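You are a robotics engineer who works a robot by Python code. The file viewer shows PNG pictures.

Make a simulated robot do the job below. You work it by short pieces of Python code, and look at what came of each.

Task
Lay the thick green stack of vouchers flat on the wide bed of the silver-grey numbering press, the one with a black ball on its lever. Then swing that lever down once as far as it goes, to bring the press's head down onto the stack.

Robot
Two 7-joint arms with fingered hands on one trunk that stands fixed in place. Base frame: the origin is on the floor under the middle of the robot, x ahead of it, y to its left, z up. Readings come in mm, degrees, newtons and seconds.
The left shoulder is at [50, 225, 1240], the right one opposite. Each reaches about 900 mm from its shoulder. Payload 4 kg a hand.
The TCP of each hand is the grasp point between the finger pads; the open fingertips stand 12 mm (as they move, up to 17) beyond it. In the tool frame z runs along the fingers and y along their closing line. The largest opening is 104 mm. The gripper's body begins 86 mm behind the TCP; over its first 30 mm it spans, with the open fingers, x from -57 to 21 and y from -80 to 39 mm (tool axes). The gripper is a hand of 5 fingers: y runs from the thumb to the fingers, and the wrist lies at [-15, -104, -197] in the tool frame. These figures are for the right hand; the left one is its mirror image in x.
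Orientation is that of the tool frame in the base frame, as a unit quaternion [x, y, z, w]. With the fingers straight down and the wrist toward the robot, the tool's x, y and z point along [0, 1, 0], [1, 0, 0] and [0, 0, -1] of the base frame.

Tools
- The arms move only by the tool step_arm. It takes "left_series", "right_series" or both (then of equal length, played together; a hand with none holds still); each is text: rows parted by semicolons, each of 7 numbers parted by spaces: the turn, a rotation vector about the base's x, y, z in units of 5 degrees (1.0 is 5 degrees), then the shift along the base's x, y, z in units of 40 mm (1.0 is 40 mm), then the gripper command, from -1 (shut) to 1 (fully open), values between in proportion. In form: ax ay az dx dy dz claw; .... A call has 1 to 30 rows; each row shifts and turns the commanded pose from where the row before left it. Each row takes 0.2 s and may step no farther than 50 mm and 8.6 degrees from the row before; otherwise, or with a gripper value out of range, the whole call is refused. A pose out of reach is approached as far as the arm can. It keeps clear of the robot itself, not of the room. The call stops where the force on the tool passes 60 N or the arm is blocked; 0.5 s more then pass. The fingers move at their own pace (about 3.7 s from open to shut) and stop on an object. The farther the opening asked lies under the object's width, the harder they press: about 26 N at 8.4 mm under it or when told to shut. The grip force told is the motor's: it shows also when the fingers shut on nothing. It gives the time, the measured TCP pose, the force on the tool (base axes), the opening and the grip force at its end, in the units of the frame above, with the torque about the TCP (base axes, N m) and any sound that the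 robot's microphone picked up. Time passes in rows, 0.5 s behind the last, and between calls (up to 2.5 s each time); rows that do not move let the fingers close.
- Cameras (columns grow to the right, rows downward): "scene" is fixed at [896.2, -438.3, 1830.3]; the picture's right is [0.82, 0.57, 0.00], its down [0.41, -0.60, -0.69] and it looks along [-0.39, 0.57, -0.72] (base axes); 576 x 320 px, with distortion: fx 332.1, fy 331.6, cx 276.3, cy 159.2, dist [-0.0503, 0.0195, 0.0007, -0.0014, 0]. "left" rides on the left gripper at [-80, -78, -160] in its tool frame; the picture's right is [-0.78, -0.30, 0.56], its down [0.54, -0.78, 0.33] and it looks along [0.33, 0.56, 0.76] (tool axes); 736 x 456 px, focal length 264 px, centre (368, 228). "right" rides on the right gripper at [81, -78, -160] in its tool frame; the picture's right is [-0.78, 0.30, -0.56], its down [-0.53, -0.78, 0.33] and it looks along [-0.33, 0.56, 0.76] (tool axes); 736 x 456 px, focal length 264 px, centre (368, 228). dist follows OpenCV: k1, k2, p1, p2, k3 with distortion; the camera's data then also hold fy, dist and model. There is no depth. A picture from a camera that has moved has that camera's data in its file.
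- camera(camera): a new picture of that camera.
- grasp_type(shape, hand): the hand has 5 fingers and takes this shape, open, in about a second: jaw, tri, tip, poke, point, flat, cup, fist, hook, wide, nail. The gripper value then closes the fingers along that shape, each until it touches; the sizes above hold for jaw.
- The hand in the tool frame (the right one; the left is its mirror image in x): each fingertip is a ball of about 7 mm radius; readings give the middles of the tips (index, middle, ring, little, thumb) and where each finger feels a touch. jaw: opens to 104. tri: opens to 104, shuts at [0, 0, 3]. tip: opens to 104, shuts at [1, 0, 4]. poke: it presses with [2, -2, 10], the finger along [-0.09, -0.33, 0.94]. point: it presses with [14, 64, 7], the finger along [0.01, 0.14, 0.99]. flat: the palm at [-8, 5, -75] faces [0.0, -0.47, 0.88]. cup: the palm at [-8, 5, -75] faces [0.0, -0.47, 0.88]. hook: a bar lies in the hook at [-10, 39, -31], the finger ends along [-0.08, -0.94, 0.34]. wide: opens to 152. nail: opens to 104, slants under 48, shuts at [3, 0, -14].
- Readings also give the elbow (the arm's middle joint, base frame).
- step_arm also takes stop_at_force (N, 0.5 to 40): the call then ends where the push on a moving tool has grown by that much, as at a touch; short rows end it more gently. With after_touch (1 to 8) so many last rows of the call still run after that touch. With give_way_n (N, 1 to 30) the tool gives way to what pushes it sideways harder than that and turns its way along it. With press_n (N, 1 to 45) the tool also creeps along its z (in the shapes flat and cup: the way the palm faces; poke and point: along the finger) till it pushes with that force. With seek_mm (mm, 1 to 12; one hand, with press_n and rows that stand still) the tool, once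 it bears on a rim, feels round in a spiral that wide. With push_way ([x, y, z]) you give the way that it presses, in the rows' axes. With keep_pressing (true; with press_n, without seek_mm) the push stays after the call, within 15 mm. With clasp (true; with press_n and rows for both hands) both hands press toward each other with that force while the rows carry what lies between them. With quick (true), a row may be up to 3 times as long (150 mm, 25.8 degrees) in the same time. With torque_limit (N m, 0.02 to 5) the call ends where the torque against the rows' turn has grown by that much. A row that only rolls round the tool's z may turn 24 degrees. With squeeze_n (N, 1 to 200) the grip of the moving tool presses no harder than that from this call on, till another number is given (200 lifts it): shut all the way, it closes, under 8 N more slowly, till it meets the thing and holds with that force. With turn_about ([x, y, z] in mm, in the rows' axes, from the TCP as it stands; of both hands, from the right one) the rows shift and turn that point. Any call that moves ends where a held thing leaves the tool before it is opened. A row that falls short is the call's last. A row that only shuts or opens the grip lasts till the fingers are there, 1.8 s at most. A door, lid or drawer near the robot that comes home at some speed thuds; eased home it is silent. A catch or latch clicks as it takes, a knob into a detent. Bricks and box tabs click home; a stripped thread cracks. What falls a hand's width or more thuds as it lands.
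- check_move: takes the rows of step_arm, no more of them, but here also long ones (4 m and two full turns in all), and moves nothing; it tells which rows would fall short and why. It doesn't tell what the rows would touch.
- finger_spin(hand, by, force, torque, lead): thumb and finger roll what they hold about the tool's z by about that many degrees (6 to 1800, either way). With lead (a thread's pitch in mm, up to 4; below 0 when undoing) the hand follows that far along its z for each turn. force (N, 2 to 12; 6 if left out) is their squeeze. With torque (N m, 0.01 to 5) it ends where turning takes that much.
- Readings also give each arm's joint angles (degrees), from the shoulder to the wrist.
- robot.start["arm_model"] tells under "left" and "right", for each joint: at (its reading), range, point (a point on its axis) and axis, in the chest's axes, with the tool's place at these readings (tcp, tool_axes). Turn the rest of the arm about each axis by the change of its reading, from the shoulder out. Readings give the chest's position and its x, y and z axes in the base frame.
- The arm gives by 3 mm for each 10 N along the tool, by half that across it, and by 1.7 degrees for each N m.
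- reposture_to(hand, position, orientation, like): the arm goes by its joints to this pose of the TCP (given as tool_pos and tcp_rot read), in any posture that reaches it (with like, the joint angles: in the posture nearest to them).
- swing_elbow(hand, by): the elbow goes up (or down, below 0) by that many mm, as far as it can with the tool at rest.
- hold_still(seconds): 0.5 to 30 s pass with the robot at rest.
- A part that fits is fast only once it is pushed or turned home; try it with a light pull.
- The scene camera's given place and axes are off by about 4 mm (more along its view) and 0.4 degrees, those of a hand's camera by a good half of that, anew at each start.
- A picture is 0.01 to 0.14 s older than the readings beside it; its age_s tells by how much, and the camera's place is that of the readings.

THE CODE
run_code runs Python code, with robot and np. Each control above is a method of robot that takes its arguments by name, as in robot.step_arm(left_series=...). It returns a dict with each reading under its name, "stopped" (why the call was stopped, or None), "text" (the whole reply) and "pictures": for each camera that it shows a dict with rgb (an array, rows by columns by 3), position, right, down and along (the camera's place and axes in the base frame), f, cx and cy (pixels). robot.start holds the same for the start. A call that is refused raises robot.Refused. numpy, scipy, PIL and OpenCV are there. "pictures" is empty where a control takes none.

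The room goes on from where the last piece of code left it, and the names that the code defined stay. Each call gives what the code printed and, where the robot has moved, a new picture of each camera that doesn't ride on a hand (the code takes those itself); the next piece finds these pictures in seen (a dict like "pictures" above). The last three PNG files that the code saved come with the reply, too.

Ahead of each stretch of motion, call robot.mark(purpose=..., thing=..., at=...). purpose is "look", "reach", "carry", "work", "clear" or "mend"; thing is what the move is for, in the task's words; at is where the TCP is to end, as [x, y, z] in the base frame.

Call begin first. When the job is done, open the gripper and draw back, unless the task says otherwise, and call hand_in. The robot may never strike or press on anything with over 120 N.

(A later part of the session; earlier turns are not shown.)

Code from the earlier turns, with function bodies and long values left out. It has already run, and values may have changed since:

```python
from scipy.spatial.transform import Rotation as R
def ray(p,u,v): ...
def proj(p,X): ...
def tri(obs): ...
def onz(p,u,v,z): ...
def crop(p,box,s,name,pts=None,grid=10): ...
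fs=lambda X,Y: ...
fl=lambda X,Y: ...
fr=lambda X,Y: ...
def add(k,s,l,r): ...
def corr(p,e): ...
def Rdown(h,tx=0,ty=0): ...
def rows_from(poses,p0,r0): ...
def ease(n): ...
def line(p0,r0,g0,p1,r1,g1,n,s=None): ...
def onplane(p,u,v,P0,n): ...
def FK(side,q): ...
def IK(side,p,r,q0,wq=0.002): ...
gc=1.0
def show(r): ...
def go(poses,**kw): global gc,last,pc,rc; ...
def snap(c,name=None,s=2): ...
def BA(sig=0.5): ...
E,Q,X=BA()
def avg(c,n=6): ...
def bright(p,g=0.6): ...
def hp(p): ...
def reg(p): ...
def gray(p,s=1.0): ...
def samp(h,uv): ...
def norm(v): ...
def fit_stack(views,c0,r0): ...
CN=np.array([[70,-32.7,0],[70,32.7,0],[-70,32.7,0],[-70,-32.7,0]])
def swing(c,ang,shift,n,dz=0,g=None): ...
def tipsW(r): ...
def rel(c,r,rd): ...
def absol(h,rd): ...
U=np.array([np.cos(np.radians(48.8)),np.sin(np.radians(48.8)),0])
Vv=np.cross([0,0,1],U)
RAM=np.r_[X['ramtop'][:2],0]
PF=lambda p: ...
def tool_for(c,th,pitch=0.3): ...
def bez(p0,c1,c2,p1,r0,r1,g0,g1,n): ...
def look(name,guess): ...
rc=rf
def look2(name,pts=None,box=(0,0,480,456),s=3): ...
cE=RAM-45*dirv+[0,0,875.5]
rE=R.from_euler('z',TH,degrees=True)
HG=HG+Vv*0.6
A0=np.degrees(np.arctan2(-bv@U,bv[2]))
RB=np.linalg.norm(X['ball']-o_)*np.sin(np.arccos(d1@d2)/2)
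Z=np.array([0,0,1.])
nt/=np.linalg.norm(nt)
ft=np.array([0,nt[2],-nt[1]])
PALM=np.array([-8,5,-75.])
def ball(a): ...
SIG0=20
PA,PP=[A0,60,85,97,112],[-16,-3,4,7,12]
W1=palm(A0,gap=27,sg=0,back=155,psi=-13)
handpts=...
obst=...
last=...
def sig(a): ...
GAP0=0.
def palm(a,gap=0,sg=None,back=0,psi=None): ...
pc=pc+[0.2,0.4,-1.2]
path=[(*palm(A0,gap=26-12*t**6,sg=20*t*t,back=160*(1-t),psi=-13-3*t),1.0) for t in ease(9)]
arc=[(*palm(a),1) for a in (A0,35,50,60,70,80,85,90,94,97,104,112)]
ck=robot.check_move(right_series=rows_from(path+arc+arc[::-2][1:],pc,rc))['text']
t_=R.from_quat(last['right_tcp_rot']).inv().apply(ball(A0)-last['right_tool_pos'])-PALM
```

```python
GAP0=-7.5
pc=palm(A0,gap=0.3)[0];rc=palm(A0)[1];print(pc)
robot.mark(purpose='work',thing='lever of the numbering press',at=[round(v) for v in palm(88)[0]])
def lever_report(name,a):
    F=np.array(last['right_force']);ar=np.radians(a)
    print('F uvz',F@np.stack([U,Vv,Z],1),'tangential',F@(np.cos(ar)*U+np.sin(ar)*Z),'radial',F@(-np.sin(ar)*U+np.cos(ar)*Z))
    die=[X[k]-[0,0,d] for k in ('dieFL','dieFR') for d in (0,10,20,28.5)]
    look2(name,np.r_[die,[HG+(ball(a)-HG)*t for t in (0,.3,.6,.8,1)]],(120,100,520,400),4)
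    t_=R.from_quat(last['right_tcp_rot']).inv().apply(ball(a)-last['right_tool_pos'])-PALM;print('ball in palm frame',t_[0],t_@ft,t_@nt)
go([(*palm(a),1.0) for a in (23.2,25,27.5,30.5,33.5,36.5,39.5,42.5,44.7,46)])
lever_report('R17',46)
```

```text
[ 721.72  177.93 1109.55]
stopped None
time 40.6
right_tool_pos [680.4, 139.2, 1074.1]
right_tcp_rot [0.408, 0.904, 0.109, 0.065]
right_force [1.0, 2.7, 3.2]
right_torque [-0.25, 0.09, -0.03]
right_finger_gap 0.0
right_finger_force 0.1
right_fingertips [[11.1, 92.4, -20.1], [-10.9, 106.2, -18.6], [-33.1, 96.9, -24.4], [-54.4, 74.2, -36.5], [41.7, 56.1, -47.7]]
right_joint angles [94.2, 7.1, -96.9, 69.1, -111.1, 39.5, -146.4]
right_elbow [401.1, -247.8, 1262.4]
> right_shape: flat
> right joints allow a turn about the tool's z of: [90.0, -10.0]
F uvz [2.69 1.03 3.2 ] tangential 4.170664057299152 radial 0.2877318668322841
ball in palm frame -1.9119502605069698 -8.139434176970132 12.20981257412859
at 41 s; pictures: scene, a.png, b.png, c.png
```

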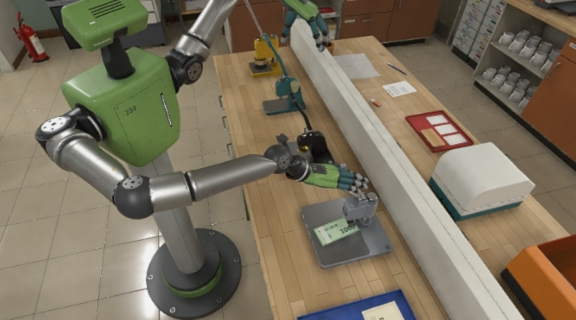

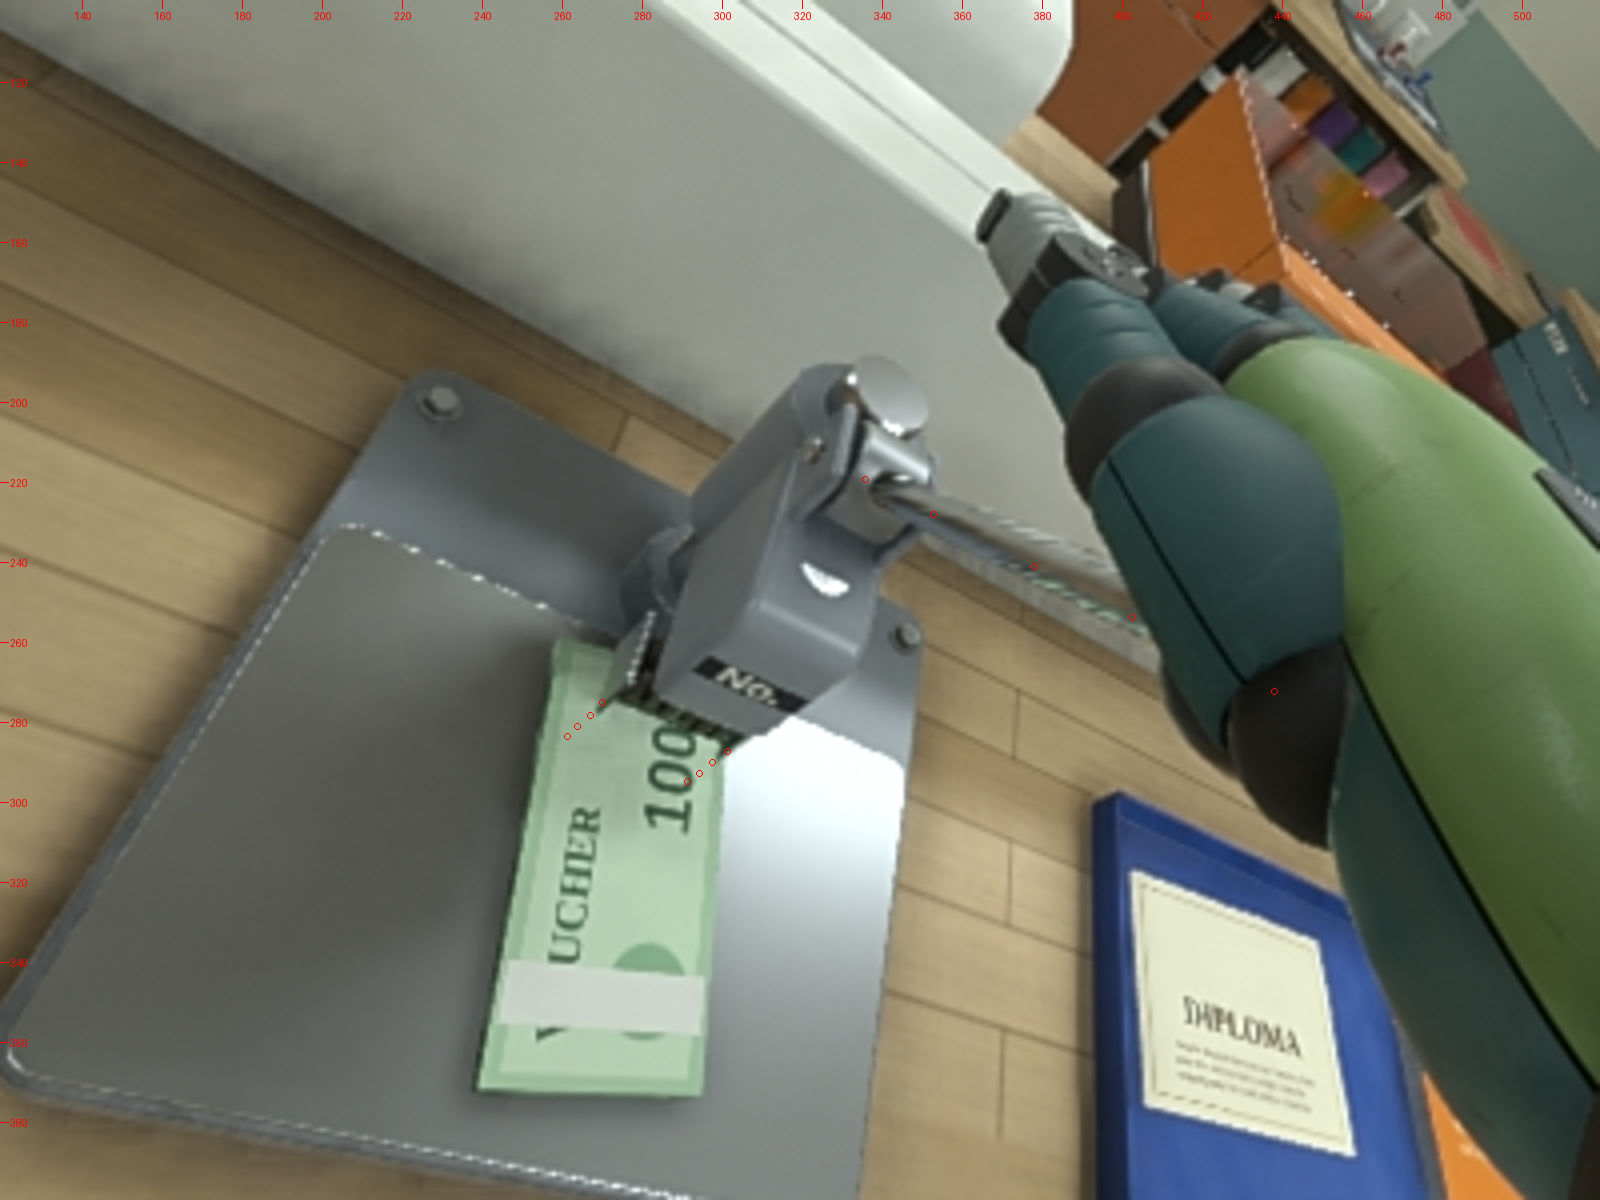

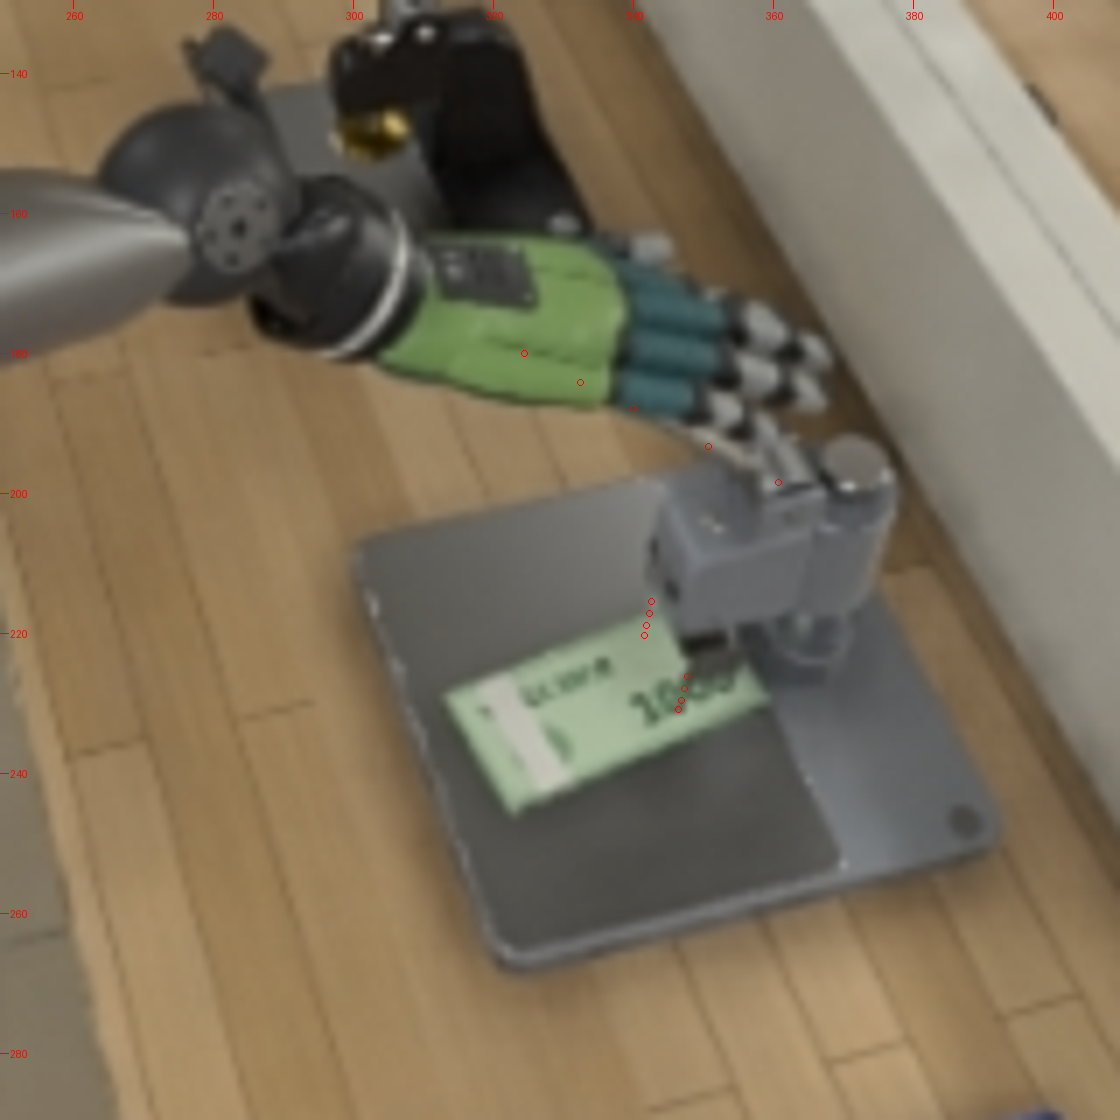

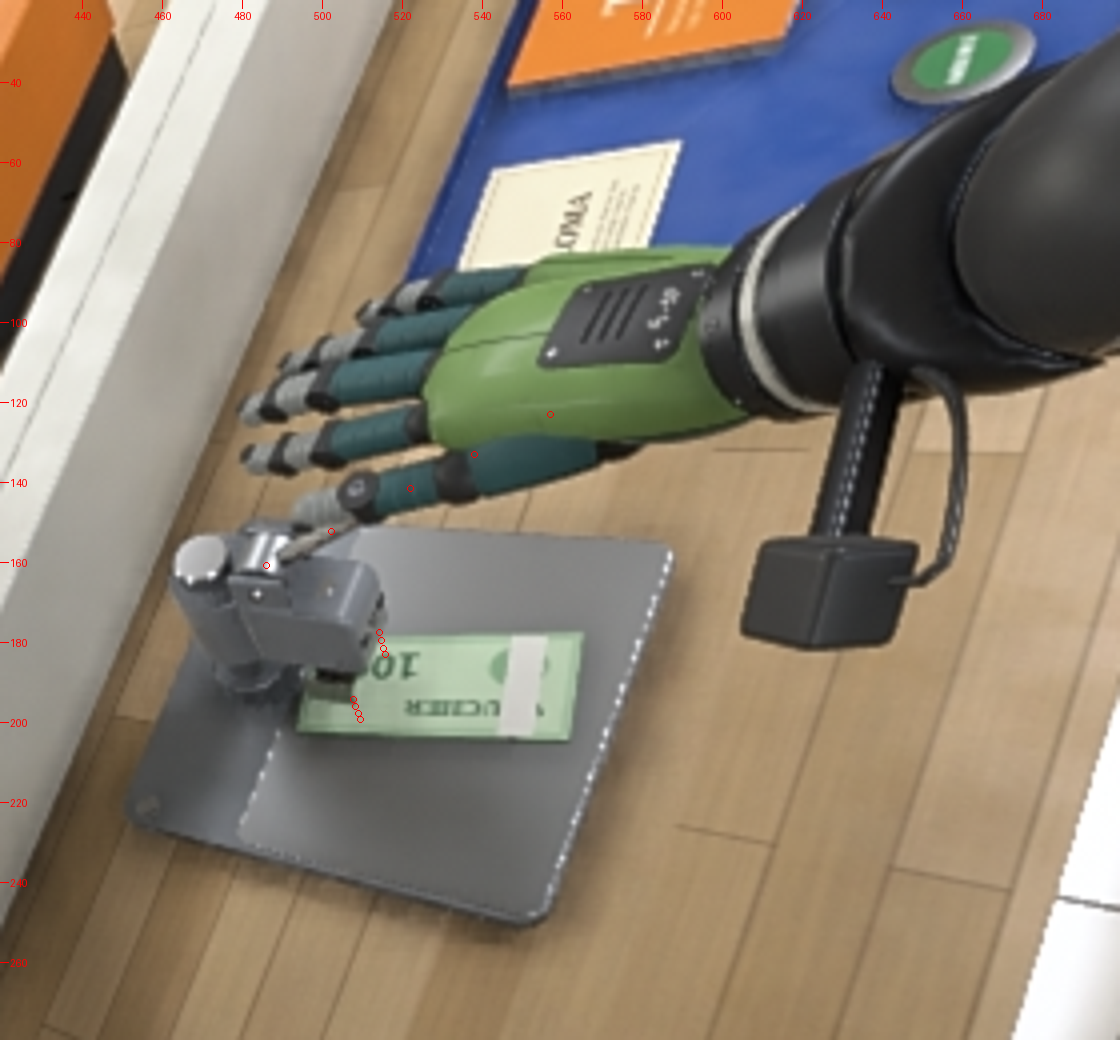

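```python
robot.mark(purpose='work',thing='lever of the numbering press',at=[round(v) for v in palm(96)[0]])
go([(*palm(a),1.0) for a in (47.5,50,53,56.5,60,63.5,67,70,73,75.5,77.5,79)])
def alpha_now():
    tp_=np.array(last['right_tool_pos']);aa=np.arange(A0,115,.1)
    return aa[np.argmin([np.linalg.norm(palm(a)[0]-tp_) for a in aa])]
if not last['stopped'] and np.linalg.norm(last['right_force'])<14:
    go([(*palm(a),1.0) for a in np.arange(80.2,108,1.1)],stop_at_force=20)
a_=alpha_now();print(a_)
lever_report('R18',a_)
```

```text
stopped None
time 43.3
right_tool_pos [647.2, 112.5, 996.3]
right_tcp_rot [0.324, 0.912, 0.237, 0.082]
right_force [4.3, 1.9, 11.0]
right_torque [-0.47, 0.42, 0.08]
right_finger_gap 0.0
right_finger_force 0.1
right_fingertips [[11.1, 92.4, -20.1], [-10.9, 106.2, -18.6], [-33.1, 96.9, -24.4], [-54.4, 74.2, -36.5], [41.7, 56.1, -47.7]]
right_joint angles [78.6, 19.6, -93.8, 81.8, -136.4, 19.0, -139.6]
right_elbow [379.3, -320.8, 1172.0]
> right_shape: flat
> right joints allow a turn about the tool's z of: [30.0, -10.0]
> heard: thud
stopped stopped in row 6 (right hand): the force on the tool changed by as much as was asked; the commanded pose now lies on the row's line, as far along as the tool got
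time 44.9
right_tool_pos [650.8, 114.7, 996.9]
right_tcp_rot [0.309, 0.916, 0.242, 0.088]
right_force [0.7, 1.3, 7.2]
right_torque [-0.34, 0.16, 0.02]
right_finger_gap 0.0
right_finger_force 0.1
right_fingertips [[11.1, 92.4, -20.1], [-10.9, 106.2, -18.6], [-32.7, 98.1, -25.0], [-54.4, 75.1, -36.8], [41.7, 56.1, -47.7]]
right_joint angles [80.1, 19.5, -95.9, 81.2, -135.2, 16.3, -140.5]
right_elbow [381.9, -323.2, 1180.3]
> right_shape: flat
> right joints allow a turn about the tool's z of: [170.0, -80.0]
> stopped in row 6 (right hand): the force on the tool changed by as much as was asked; the commanded pose now lies on the row's line, as far along as the tool got
75.65279204475834
F uvz [1.44 0.33 7.2 ] tangential 7.332080994880007 radial 0.38980541338286184
ball in palm frame -1.400460442548475 -0.9397154393360994 7.588810762799898
at 45 s; pictures: scene, a.png, b.png, c.png
```

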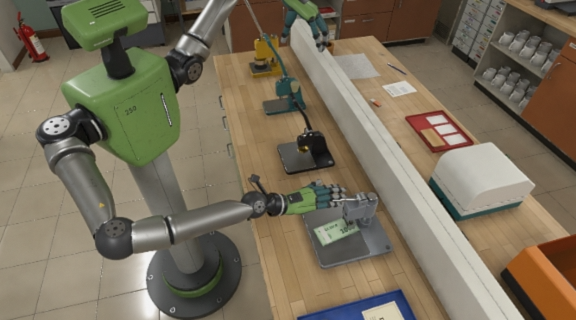

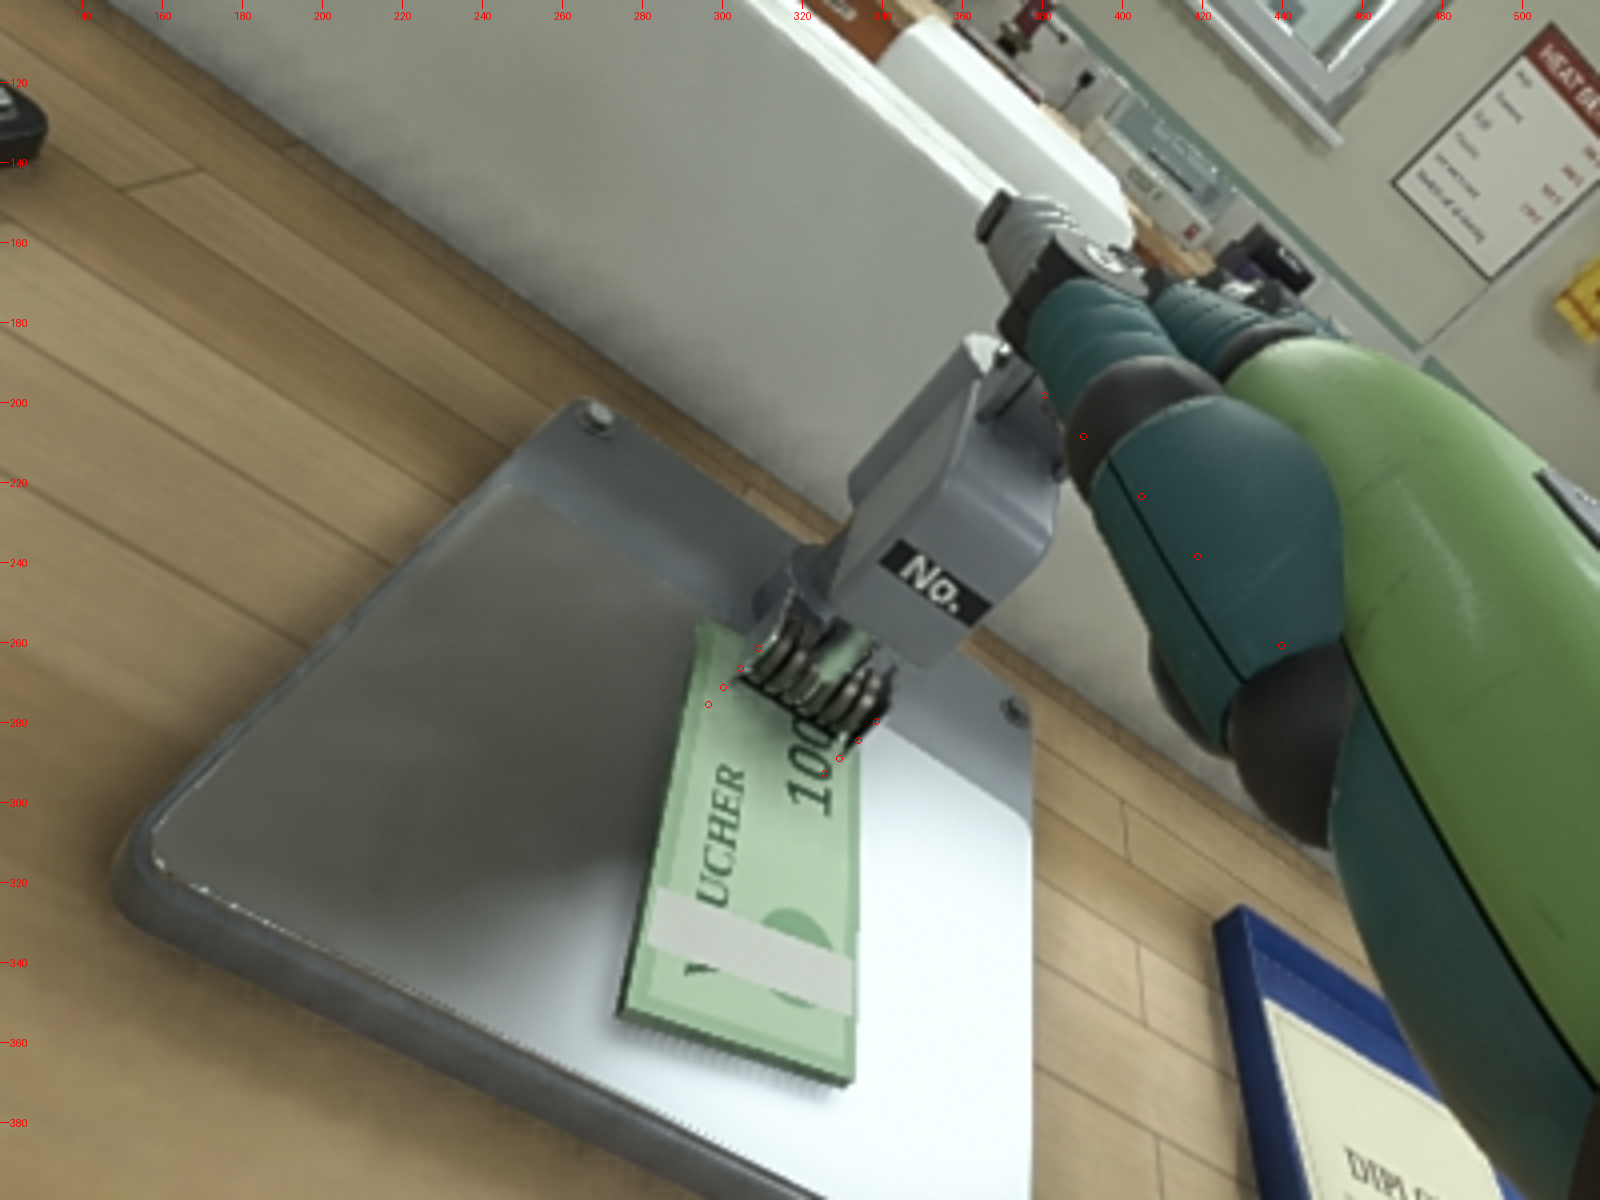

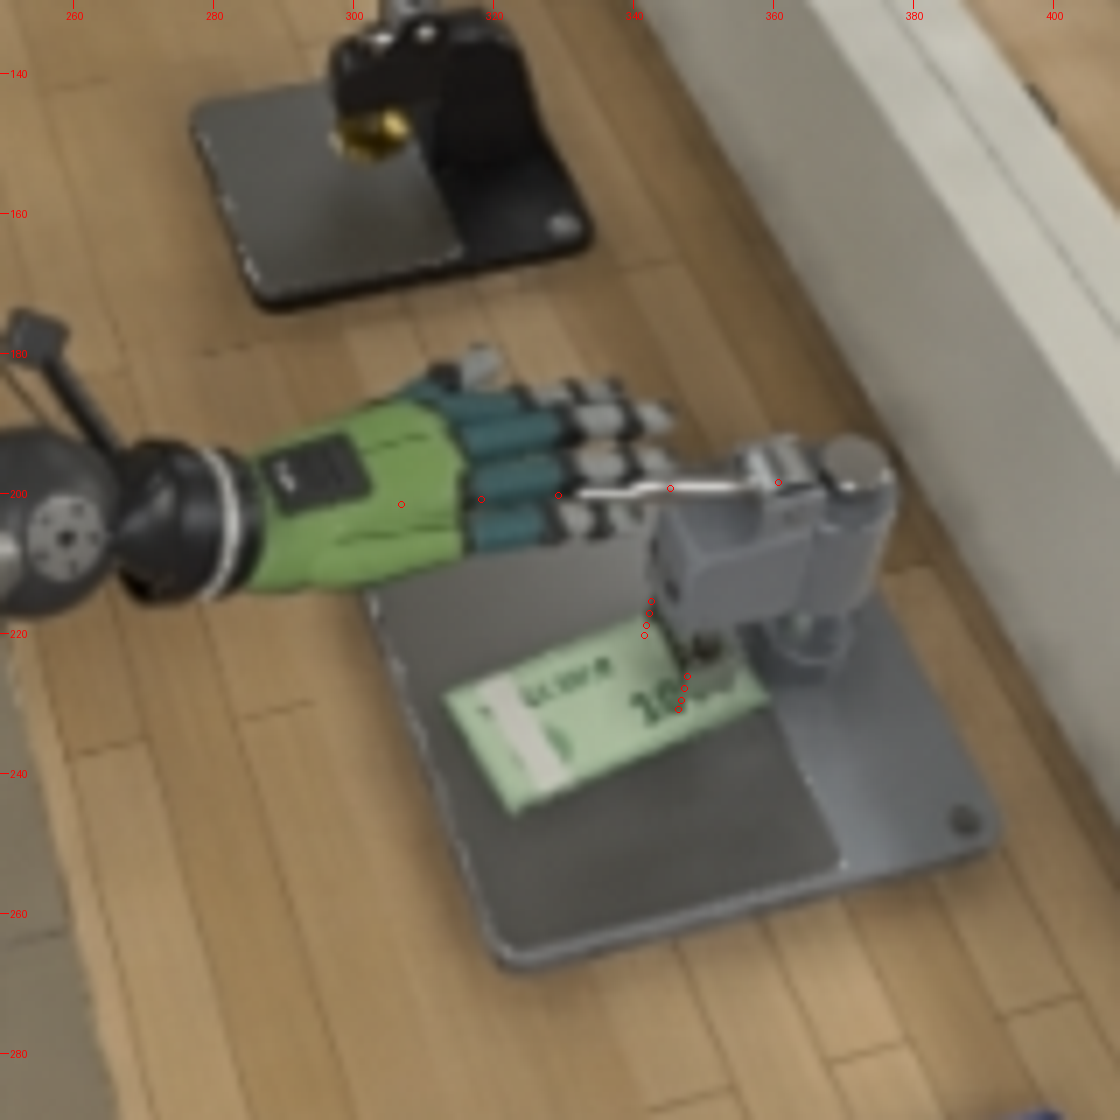

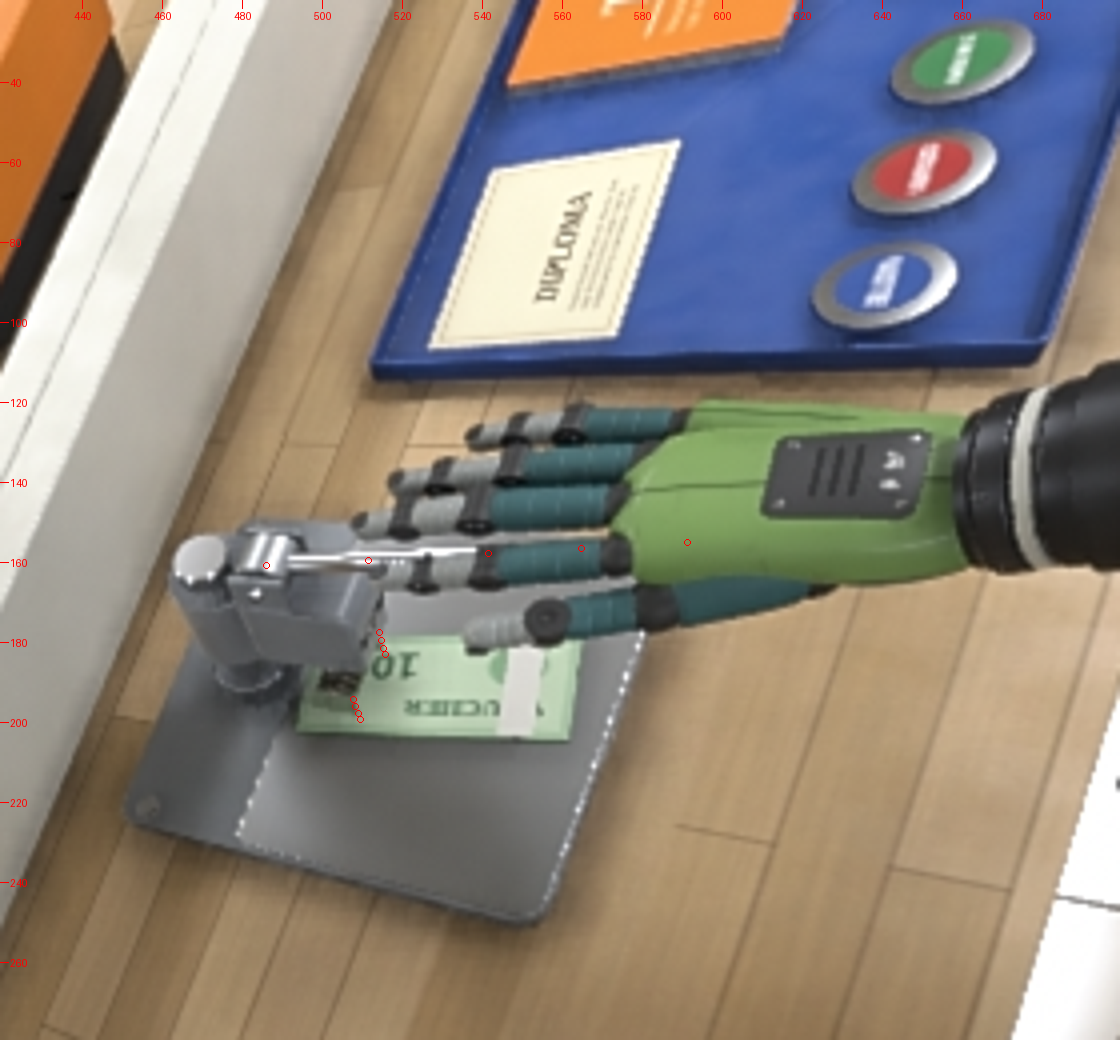

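```python
Rn=avg('right',8);Q['R18']=corr(Rn,E['right'])
crop(bright(Q['R18'],.65),(280,225,365,305),14,'a.png',grid=10)
S_=dict(Q['S']);S_['rgb']=avg('scene',10)['rgb'];Q['S18']=S_;crop(bright(S_,.7),(330,205,375,245),24,'b.png',grid=5)
L_=dict(Q['L0']);L_['rgb']=avg('left',8)['rgb'];Q['L18']=L_;crop(bright(L_,.7),(475,165,535,215),20,'c.png',grid=5)
```

```text
at 45 s; pictures: a.png, b.png, c.png
```

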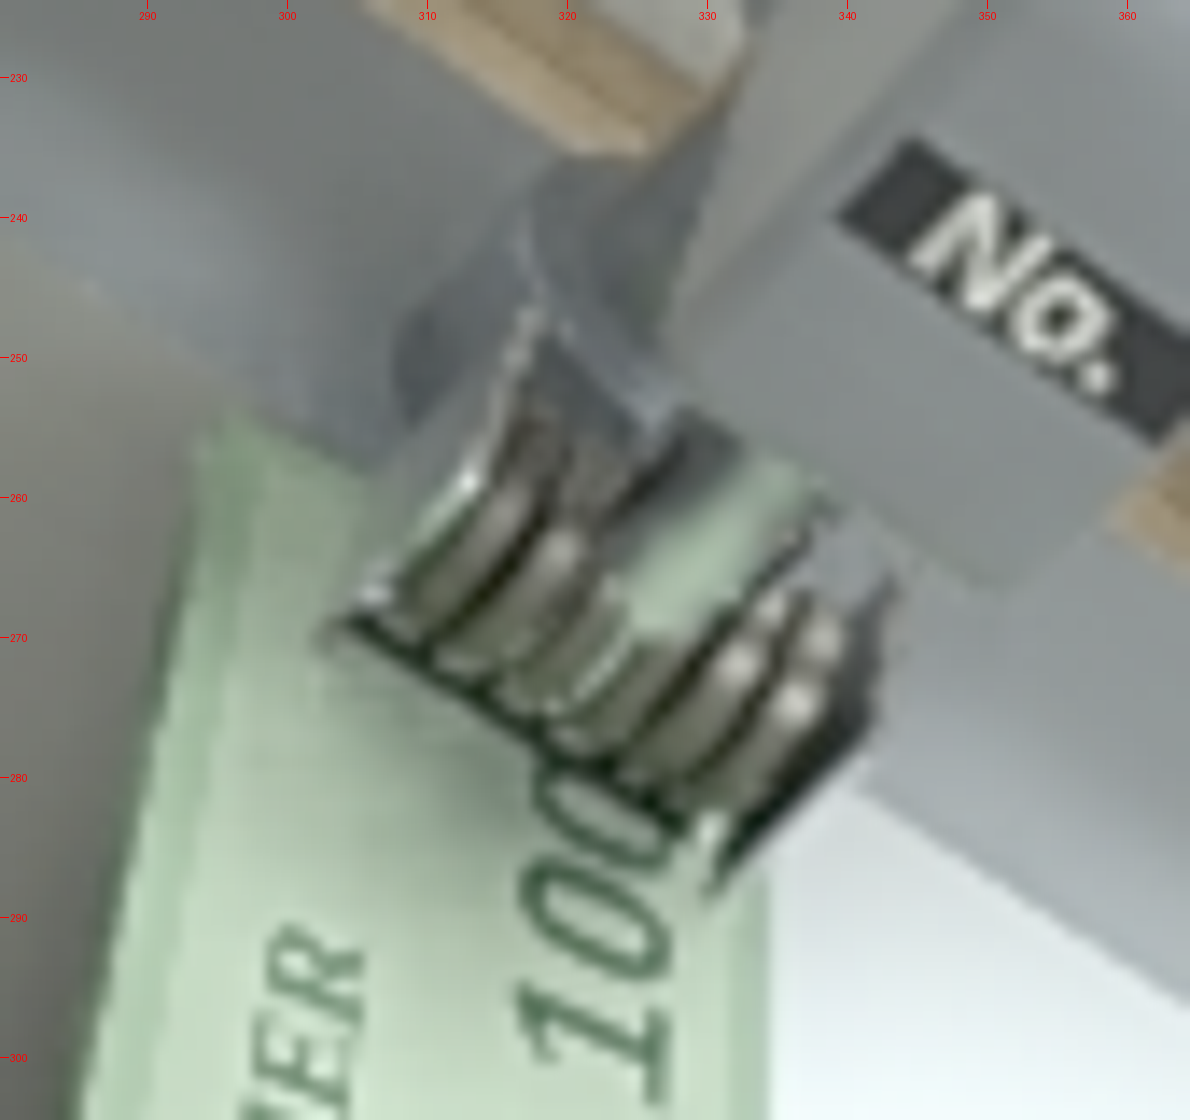

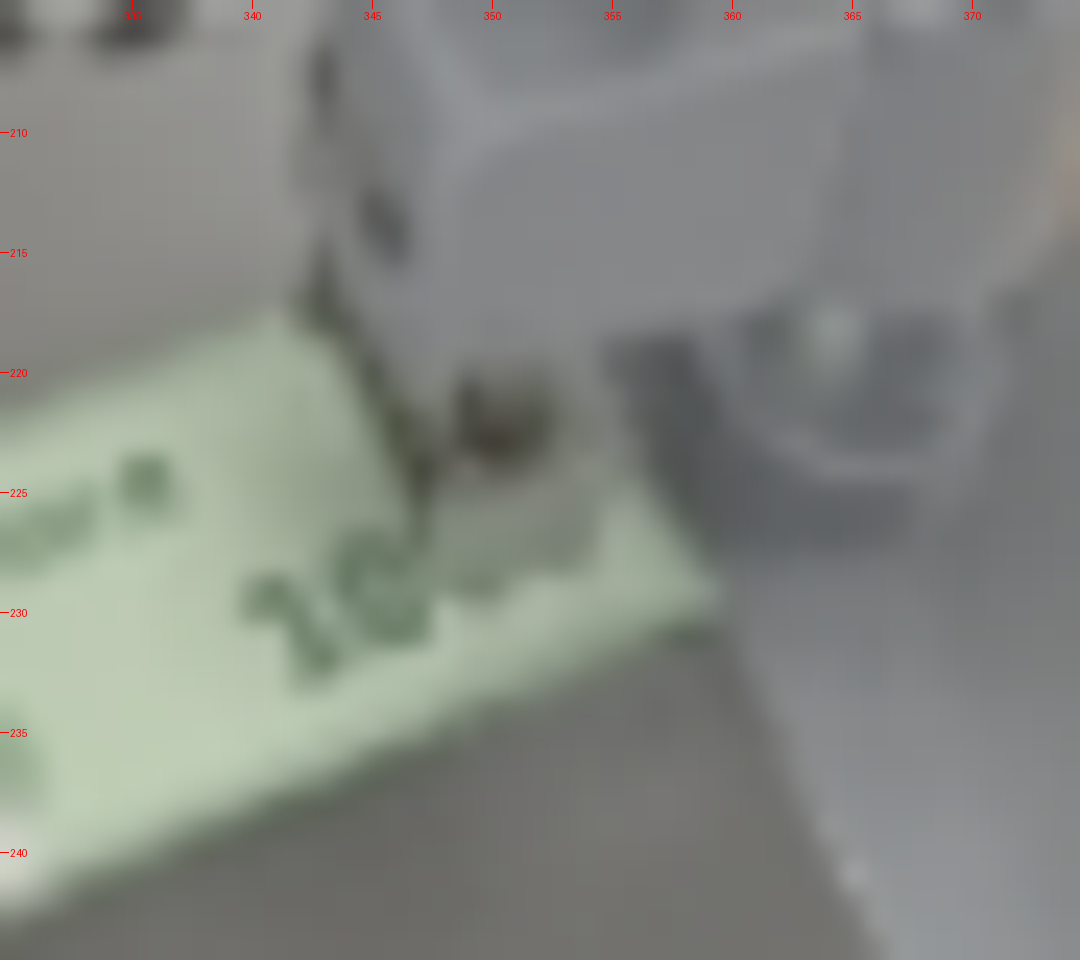

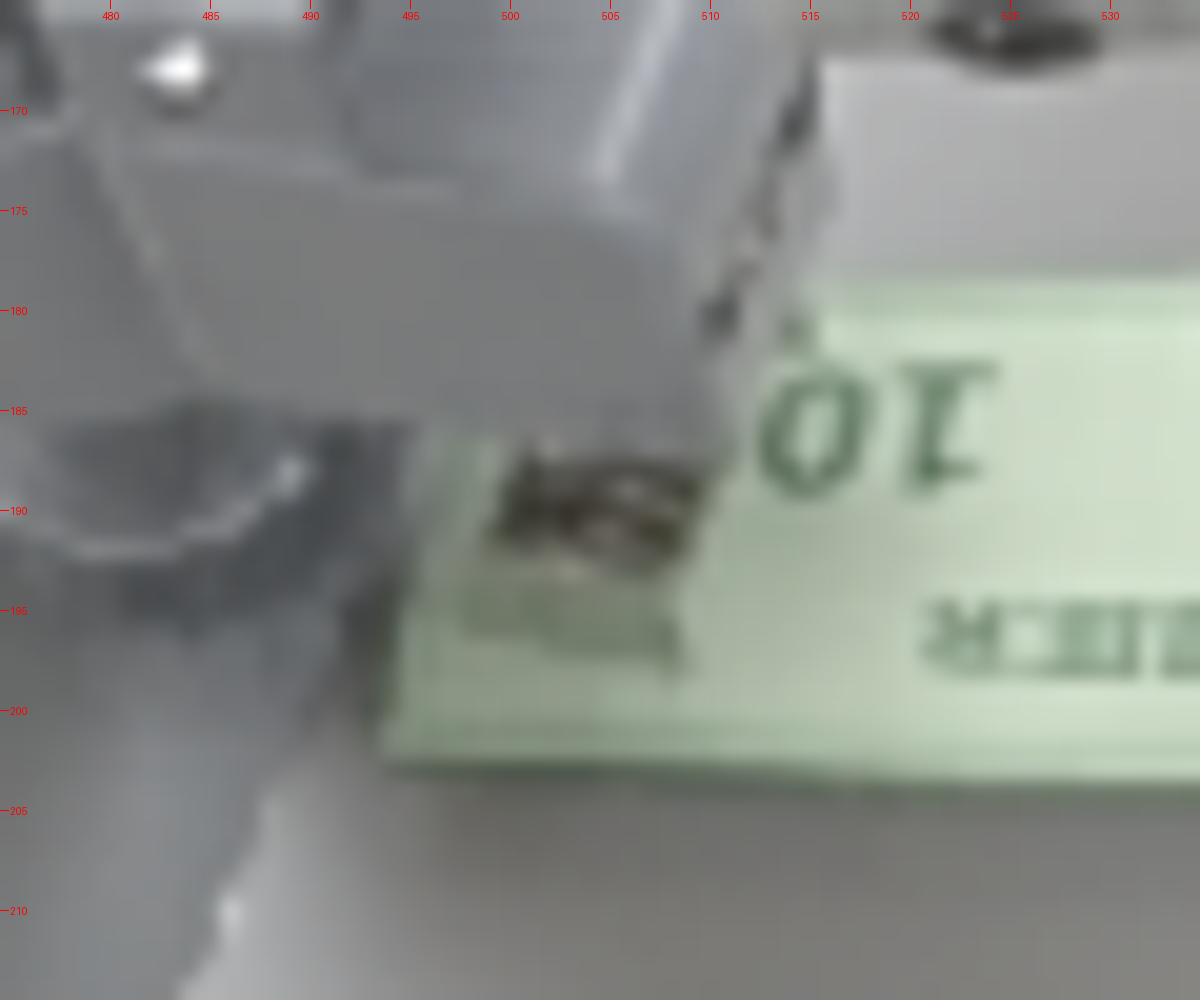

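```python
r_,s_,l_=Q['R18'],Q['S18'],Q['L18']
def T(n,*o):
    p,e=tri(o);print(n,PF(p)[0],e);return p
T('dieFL',(r_,302.3,271),(l_,508.6,198.3))
T('dieFR',(r_,330,288.7),(s_,346.8,230))
T('A',(s_,359.7,229.6),(Q['R14'],*proj(Q['R14'],onz(s_,359.7,229.6,876))[0]))
T('B',(r_,294,253),(l_,493.3,202.3),(Q['R13'],185.5,248.5))
T('C',(r_,120+622/4-.5,100+1012/4-.5),(l_,420+568/4-.5,20+739/4-.5),(s_,250+443/7-.5,130+693/7-.5))
T('D',(r_,120+854/4-.5,100+1080/4-.5),(l_,420+583/4-.5,20+632/4-.5),(s_,250+511/7-.5,130+811/7-.5))
print('label',proj(r_,X['label']))
# front lower edge of the black block, for several assumed depths
for u in (-10,-8,-6,-4,0):
    print(u,'now',PF(onplane(r_,316,277.2,RAM+u*U,U))[0],'start R1',PF(onplane(Q['R1'],271,113.2,RAM+u*U,U))[0],'R11',PF(onplane(Q['R11'],180,176,RAM+u*U,U))[0],'R17',PF(onplane(Q['R17'],285,281.5,RAM+u*U,U))[0])
crop(bright(Q['R11'],.6),(90,125,230,215),9,'a.png')
crop(bright(Q['R1'],.5),(248,92,298,130),24,'b.png',grid=5)
```

```text
dieFL [-11.56  21.96 884.1 ] [1.8, 1.8]
dieFR [-13.09 -22.83 884.89] [1.0, 1.0]
A [ 31.42 -28.58 876.  ] [0.0, 0.0]
B [ 19.92  38.5  877.32] [0.4, 0.7, 0.9]
C [-117.87   14.59  877.57] [1.1, 0.7, 0.5]
D [-106.62  -50.8   876.  ] [1.0, 0.0, 1.0]
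label [[352.05 245.55]]
-10 now [-10.     1.36 887.  ] start R1 [-10.     0.76 906.55] R11 [-10.     4.08 908.33] R17 [-10.    -0.34 898.2 ]
-8 now [ -8.     0.74 885.39] start R1 [ -8.     0.8  904.82] R11 [ -8.     2.67 904.99] R17 [ -8.    -1.52 894.69]
-6 now [ -6.     0.12 883.78] start R1 [ -6.     0.85 903.09] R11 [ -6.     1.25 901.66] R17 [ -6.    -2.71 891.19]
-4 now [ -4.    -0.49 882.18] start R1 [ -4.     0.89 901.36] R11 [ -4.    -0.16 898.32] R17 [ -4.    -3.89 887.69]
0 now [  0.    -1.73 878.96] start R1 [  0.     0.98 897.9 ] R11 [ -0.    -2.99 891.65] R17 [ -0.    -6.26 880.68]
at 45 s; pictures: a.png, b.png
```

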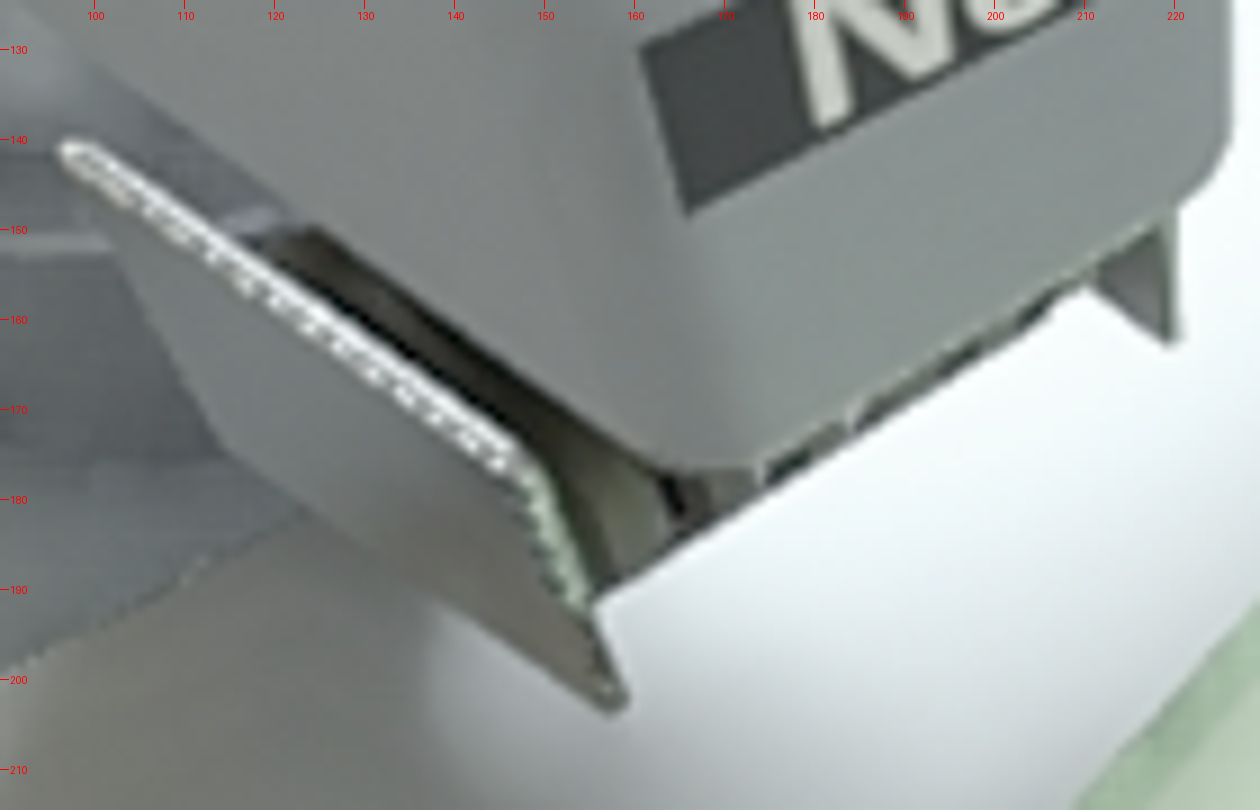

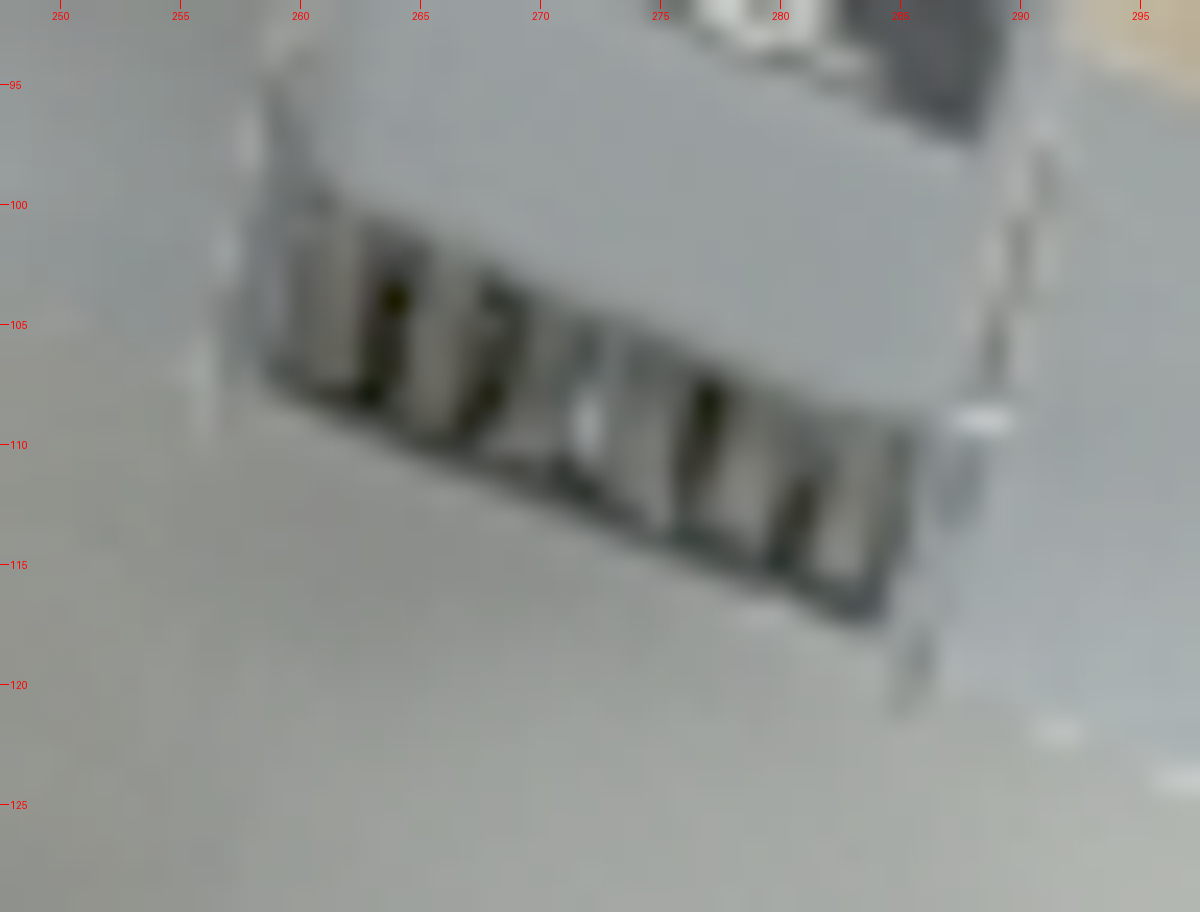

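```python
ar=np.radians(80);tang=-(np.cos(ar)*U+np.sin(ar)*Z)
robot.mark(purpose='work',thing='lever of the numbering press',at=[round(v) for v in pc+10*tang])
go([(pc,rc,1.0)]*7,press_n=40,push_way=[float(v) for v in tang],keep_pressing=True)
a_=alpha_now();print(a_)
lever_report('R19',a_)
crop(bright(Q['R19'],.65),(280,220,375,305),13,'a.png',grid=10,pts=[X['label']]+[X[k]-[0,0,d] for k in ('dieFL','dieFR') for d in (0,10,20,27)])
crop(bright(Q['LR19'],.7),(475,145,545,215),16,'c.png',grid=5)
```

```text
stopped None
time 46.4
right_tool_pos [647.9, 112.6, 994.0]
right_tcp_rot [0.307, 0.918, 0.234, 0.088]
right_force [9.5, 7.3, 38.3]
right_torque [-1.6, 1.03, 0.12]
right_finger_gap 0.0
right_finger_force 0.0
right_fingertips [[11.1, 92.4, -20.1], [-10.9, 106.2, -18.6], [-32.7, 98.1, -25.0], [-54.4, 75.1, -36.8], [41.7, 56.1, -47.7]]
right_joint angles [80.8, 19.4, -97.2, 81.0, -134.3, 16.2, -140.7]
right_elbow [379.2, -323.6, 1183.1]
> right_mean force: [6.96, 5.62, 26.6]
> right_still pressing with: 40
> right_shape: flat
> right joints allow a turn about the tool's z of: [30.0, -80.0]
76.85279204475836
F uvz [11.75 -2.34 38.3 ] tangential 39.96873640999585 radial -2.730715915792994
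ball in palm frame -2.6102798652973895 0.6084707899757517 8.998070897210182
at 46 s; pictures: scene, b.png, a.png, c.png
```

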